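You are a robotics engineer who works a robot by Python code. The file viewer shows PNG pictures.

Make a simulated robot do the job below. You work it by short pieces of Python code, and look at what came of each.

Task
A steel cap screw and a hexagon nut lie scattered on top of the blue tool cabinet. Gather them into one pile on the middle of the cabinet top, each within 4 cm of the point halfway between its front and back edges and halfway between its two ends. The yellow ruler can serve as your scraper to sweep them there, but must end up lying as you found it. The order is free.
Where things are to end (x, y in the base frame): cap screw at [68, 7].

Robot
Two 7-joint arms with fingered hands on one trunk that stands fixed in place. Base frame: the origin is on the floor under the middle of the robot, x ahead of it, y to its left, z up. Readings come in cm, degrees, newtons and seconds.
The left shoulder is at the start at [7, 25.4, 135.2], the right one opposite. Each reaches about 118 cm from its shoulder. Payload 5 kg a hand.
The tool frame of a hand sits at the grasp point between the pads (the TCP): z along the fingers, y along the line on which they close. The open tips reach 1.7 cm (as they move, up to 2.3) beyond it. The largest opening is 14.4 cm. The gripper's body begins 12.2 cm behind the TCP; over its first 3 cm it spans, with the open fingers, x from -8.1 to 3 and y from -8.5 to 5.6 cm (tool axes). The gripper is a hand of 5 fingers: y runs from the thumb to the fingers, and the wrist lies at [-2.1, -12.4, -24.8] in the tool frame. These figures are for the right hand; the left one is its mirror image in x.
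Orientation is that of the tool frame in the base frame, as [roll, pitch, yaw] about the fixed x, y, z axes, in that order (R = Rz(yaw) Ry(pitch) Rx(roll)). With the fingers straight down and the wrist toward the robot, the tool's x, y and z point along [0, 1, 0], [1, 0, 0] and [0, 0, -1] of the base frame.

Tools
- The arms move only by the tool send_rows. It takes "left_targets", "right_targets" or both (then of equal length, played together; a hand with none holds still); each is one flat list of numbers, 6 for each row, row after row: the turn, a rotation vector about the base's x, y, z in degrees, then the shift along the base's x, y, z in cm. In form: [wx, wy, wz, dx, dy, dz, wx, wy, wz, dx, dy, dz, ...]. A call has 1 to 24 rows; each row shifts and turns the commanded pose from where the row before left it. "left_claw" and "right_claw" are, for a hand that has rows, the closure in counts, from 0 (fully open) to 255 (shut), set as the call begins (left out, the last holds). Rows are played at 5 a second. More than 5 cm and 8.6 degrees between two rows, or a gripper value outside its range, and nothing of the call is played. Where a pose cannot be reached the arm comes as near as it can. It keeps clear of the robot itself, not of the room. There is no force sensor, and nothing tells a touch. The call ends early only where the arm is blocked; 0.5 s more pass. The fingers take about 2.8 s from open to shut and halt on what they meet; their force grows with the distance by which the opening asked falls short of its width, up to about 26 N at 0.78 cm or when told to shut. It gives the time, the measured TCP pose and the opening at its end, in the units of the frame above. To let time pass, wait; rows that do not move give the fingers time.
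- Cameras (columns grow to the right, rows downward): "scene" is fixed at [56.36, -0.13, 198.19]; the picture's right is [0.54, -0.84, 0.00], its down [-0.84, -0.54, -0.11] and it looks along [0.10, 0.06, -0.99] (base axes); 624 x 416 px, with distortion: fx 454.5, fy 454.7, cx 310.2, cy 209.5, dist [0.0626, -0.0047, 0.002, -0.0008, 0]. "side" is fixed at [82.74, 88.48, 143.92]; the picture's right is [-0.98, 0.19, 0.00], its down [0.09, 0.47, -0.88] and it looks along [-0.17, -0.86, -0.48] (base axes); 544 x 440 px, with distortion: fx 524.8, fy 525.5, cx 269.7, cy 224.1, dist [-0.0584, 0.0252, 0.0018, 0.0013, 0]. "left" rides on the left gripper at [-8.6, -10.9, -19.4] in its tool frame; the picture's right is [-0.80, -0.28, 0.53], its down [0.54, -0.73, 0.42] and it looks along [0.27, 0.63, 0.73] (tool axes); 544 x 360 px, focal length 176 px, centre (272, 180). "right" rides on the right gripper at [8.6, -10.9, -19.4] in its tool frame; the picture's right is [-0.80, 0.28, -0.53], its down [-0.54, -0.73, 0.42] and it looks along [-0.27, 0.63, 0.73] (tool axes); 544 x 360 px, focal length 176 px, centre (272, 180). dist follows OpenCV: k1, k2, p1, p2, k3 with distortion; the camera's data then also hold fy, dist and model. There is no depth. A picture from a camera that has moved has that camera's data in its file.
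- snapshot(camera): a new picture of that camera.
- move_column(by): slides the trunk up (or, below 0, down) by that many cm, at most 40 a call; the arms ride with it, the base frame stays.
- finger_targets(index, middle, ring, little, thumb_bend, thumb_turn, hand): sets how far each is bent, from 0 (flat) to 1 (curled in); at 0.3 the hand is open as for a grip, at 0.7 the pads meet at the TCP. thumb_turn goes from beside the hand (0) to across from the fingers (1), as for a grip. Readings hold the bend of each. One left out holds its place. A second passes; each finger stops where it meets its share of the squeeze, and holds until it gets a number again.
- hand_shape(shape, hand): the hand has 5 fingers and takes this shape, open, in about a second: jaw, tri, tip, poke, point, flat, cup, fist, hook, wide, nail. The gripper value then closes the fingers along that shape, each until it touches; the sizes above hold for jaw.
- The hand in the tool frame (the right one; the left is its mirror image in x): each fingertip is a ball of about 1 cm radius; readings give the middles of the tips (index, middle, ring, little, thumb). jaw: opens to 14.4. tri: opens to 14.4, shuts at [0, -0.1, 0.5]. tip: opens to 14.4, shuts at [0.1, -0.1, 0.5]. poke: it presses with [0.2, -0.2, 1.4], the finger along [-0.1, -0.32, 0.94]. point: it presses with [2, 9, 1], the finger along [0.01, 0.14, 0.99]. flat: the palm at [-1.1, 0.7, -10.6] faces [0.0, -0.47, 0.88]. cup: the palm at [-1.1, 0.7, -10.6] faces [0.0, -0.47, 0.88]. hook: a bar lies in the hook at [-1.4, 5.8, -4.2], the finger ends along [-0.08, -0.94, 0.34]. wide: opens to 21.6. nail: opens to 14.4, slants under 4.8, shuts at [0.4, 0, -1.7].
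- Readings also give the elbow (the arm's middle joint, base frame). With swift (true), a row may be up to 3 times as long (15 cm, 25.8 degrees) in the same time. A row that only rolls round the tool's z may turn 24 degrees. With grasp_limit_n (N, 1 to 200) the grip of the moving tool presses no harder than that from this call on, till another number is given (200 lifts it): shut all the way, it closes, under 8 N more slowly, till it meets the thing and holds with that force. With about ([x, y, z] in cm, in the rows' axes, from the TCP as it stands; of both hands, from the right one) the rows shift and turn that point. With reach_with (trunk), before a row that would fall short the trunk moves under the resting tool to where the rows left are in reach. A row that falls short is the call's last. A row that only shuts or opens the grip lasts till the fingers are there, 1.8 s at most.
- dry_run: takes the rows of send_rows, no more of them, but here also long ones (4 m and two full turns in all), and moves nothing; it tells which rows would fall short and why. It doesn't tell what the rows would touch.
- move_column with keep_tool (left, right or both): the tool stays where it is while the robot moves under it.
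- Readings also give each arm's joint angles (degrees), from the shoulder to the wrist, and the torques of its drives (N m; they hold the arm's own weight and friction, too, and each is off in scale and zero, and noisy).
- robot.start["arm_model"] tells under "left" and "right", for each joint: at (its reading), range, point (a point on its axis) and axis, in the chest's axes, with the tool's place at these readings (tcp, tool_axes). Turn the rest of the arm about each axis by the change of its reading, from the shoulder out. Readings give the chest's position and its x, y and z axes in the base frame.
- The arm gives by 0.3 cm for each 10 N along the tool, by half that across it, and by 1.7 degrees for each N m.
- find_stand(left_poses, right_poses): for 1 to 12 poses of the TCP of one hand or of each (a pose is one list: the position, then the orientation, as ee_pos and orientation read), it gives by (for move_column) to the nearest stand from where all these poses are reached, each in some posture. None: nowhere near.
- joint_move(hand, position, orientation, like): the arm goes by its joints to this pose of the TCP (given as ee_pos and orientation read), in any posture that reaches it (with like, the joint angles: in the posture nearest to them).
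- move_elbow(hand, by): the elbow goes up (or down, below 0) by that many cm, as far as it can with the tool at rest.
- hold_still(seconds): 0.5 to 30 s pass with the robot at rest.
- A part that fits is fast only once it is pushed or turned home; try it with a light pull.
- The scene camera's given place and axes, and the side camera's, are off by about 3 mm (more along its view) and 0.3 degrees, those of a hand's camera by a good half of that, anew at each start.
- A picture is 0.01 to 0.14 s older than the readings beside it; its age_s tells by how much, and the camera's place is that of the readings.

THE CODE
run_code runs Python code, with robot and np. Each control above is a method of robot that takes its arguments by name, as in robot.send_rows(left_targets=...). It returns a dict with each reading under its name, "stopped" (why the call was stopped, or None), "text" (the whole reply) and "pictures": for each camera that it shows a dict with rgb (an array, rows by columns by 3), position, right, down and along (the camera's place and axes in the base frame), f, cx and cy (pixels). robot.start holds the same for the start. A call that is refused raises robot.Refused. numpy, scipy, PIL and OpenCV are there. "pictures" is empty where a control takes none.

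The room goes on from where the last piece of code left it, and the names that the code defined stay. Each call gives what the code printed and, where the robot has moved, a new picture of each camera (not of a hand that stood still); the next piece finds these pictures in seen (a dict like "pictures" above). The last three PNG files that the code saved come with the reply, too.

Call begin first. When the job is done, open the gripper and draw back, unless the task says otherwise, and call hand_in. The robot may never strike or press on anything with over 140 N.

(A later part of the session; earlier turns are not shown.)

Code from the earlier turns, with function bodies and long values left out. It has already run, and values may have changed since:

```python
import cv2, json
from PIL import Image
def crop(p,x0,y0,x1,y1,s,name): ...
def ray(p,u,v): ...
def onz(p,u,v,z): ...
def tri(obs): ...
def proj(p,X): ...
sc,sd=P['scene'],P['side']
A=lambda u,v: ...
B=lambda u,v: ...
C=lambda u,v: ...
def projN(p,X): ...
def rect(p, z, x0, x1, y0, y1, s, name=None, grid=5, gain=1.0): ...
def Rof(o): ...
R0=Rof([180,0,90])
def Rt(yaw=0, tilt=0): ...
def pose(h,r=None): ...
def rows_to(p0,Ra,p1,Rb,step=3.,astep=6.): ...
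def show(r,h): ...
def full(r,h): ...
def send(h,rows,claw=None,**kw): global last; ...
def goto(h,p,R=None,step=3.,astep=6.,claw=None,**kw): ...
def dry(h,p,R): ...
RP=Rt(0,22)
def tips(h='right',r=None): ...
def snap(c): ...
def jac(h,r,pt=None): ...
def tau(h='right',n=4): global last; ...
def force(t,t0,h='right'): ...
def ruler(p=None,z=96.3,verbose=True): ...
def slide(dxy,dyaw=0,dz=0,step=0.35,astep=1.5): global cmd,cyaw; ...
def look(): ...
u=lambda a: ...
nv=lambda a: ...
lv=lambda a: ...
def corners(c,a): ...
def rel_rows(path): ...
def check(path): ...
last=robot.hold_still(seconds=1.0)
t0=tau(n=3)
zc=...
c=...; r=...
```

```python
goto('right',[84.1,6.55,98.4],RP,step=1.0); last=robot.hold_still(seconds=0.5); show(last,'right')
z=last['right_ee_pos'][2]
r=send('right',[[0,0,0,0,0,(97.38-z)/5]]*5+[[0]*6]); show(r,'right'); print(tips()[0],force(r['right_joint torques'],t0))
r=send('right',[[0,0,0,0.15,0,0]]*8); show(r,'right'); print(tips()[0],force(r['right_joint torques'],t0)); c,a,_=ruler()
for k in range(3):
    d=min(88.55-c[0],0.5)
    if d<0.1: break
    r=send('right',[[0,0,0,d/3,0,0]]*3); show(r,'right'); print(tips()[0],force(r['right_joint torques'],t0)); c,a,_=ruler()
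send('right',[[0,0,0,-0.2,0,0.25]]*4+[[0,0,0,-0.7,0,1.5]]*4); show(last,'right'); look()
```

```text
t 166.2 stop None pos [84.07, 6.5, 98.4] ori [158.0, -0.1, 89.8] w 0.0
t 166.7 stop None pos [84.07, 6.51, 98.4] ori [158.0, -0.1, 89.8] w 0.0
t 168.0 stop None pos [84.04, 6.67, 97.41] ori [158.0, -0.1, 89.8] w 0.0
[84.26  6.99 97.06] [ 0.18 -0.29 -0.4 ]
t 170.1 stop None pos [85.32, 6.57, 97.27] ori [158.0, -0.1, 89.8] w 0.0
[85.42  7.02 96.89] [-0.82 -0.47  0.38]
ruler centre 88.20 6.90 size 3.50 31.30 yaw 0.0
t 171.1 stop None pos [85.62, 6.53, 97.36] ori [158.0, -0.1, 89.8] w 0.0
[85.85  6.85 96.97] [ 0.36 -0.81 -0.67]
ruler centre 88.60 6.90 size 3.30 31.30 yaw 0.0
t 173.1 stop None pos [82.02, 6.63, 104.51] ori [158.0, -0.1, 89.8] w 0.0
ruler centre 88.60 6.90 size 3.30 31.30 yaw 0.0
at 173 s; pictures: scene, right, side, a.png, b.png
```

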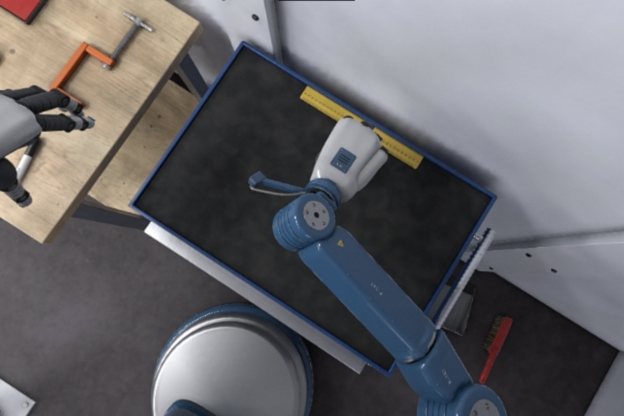

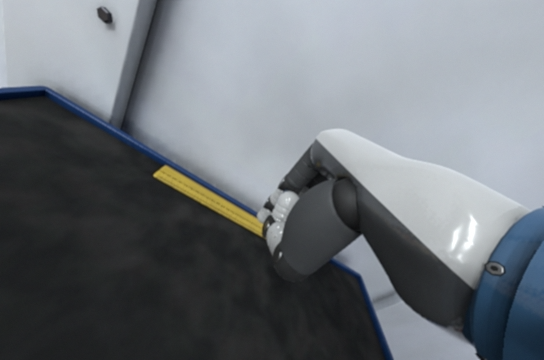

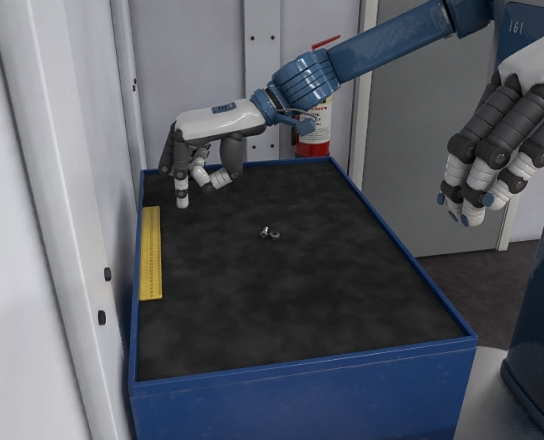

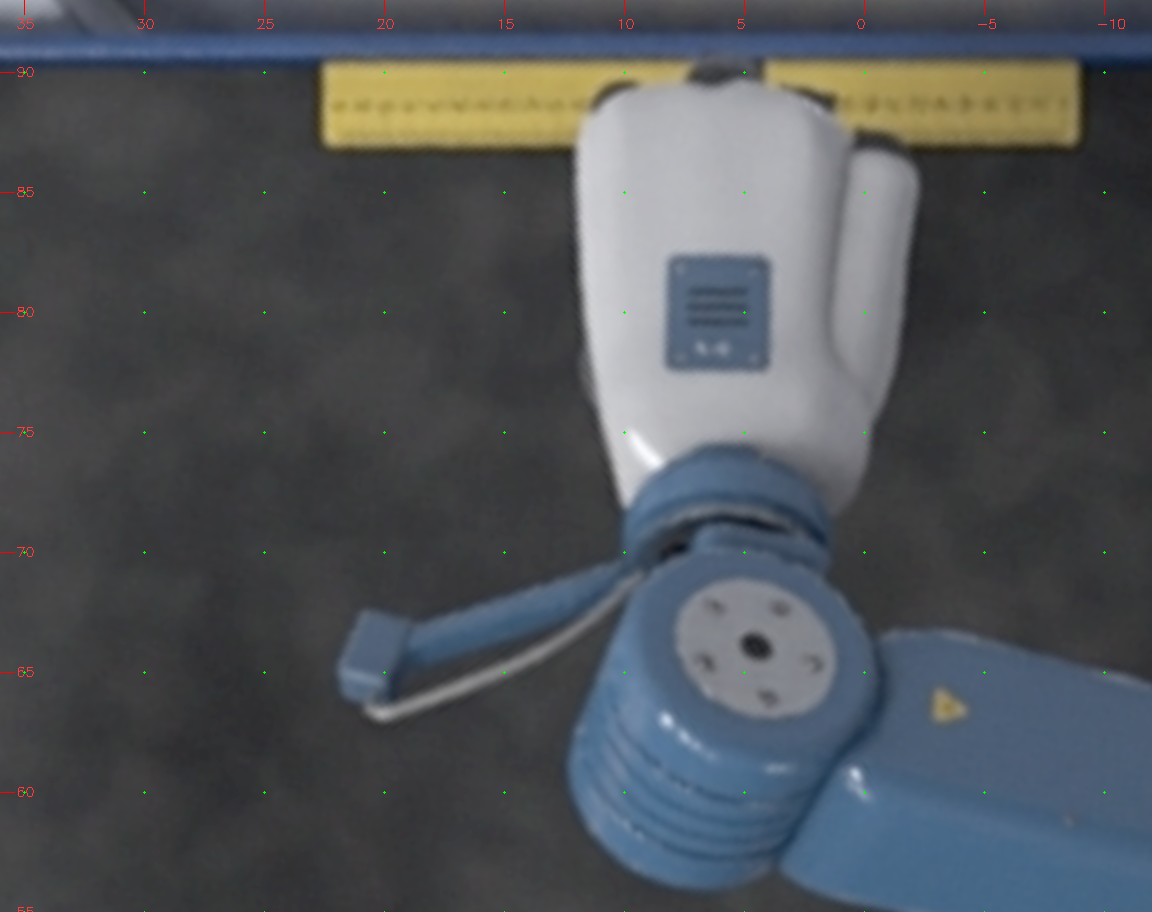

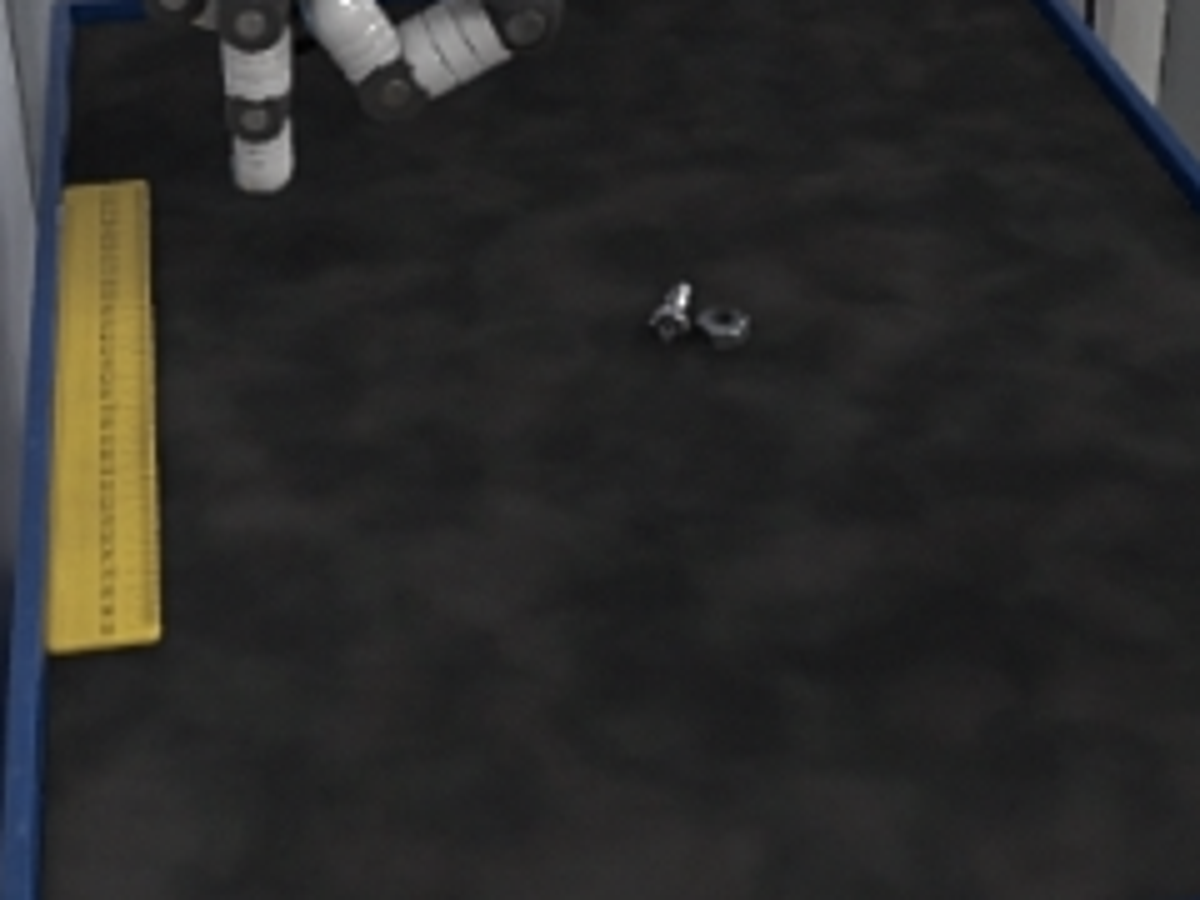

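```python
goto('right',[72,-22,115],R0)
last=robot.hand_shape(shape='jaw',hand='right')
send('right',[[0]*6]*5,claw=0,grasp_limit_n=200)
last=robot.hold_still(seconds=4); full(last,'right')
p=snap('scene'); s=snap('side'); ruler(sc); ruler(p)
im=rect(p,97.2,42,95,-31,45,15,gain=1.3)
cv2.circle(im,(int((45-6.9)*15),int((95-68.1)*15)),60,(255,160,0),1); Image.fromarray(im).save('a.png')
im=rect(p,96.6,62,74,1,13,70,grid=2,gain=1.3)
cv2.circle(im,(int((13-6.9)*70),int((74-68.1)*70)),280,(255,160,0),1); Image.fromarray(im).save('b.png')
Image.fromarray(np.hstack([cv2.resize(x['rgb'][180:320,120:300],None,fx=3.4,fy=3.4,interpolation=cv2.INTER_CUBIC) for x in (sd,s)])).save('c.png')
```

```text
t 175.8 stop None pos [72.04, -22.16, 114.86] ori [179.6, -0.3, 90.0] w 0.0
t 181.9 stop None pos [71.97, -22.14, 115.03] ori [179.8, -0.2, 90.1] w 14.2
 tips [0.94, 8.1, 0.44] [0.15, -8.22, 0.4] bend [0.3, 0.3, 0.3, 0.32, 0.32, 0.97] 
 q [64.5, 47.9, -51.7, 118.6, 50.3, -94.3, 55.0] tau [36.7, 6.8, 20.68, 1.87, -2.08, 1.2, 0.36] elb [38.13, -58.47, 122.7]
ruler centre 88.55 6.85 size 3.40 31.40 yaw 0.0
ruler centre 88.60 6.85 size 3.30 31.40 yaw 0.0
at 182 s; pictures: scene, right, side, a.png, b.png, c.png
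```

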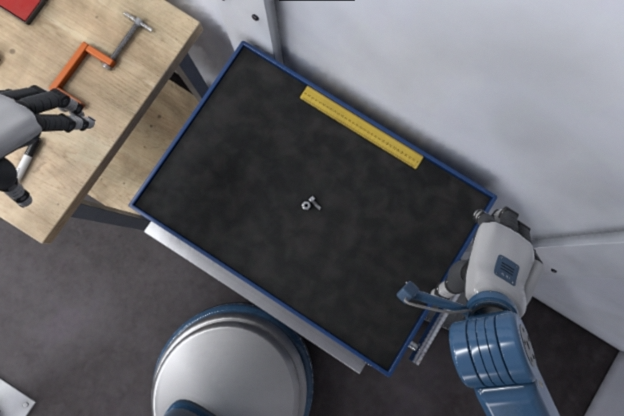

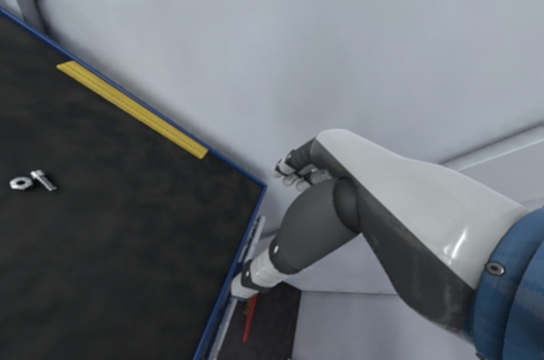

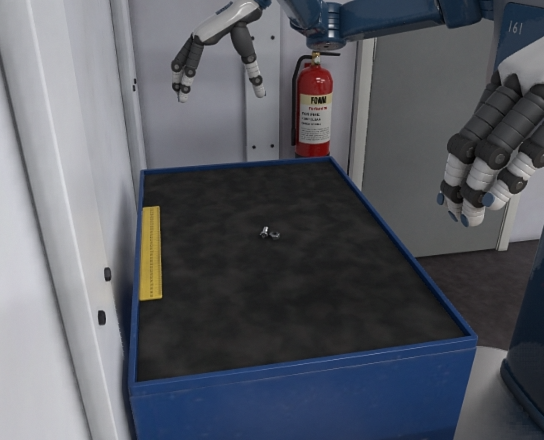

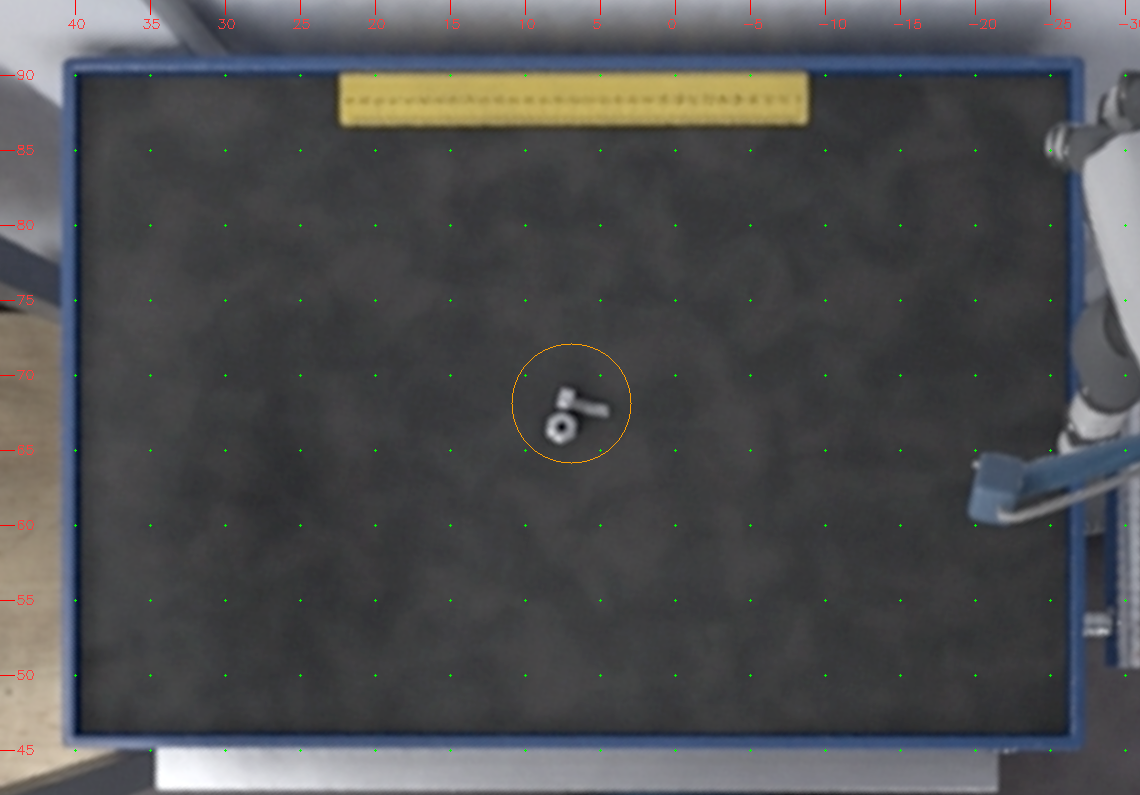

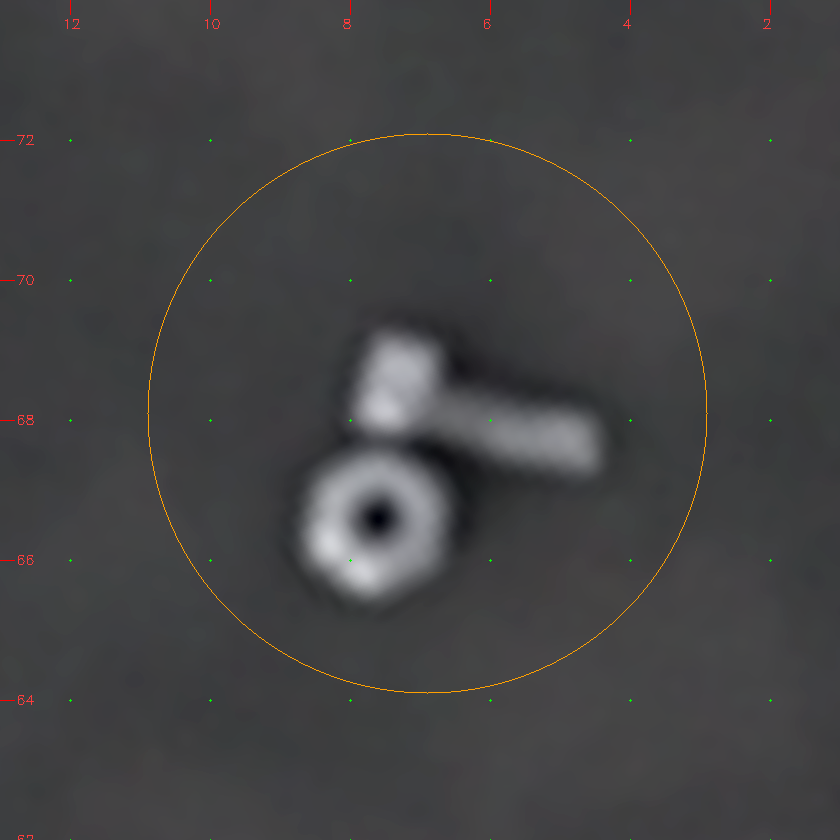

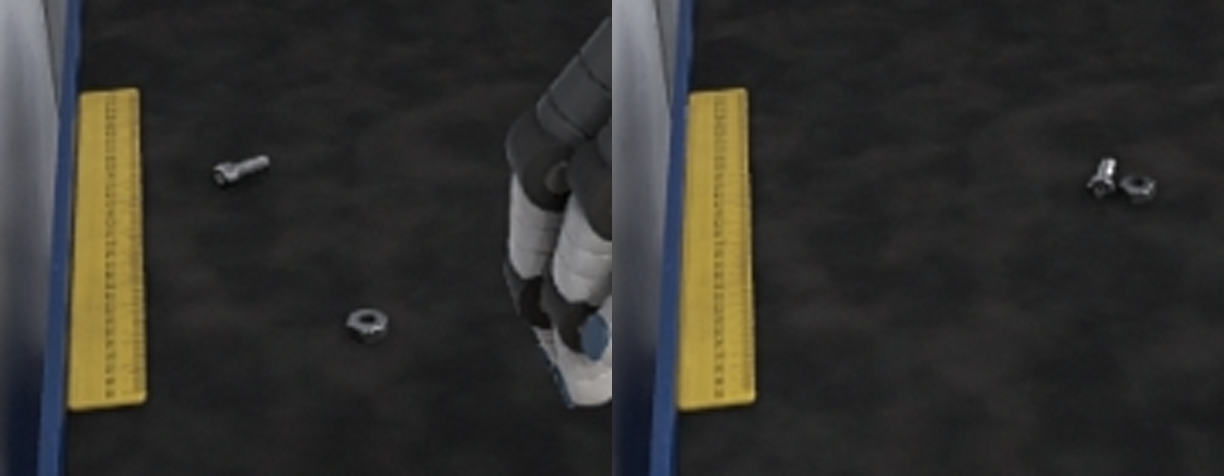

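Request:
hand_in()

```text
Handed in.
```

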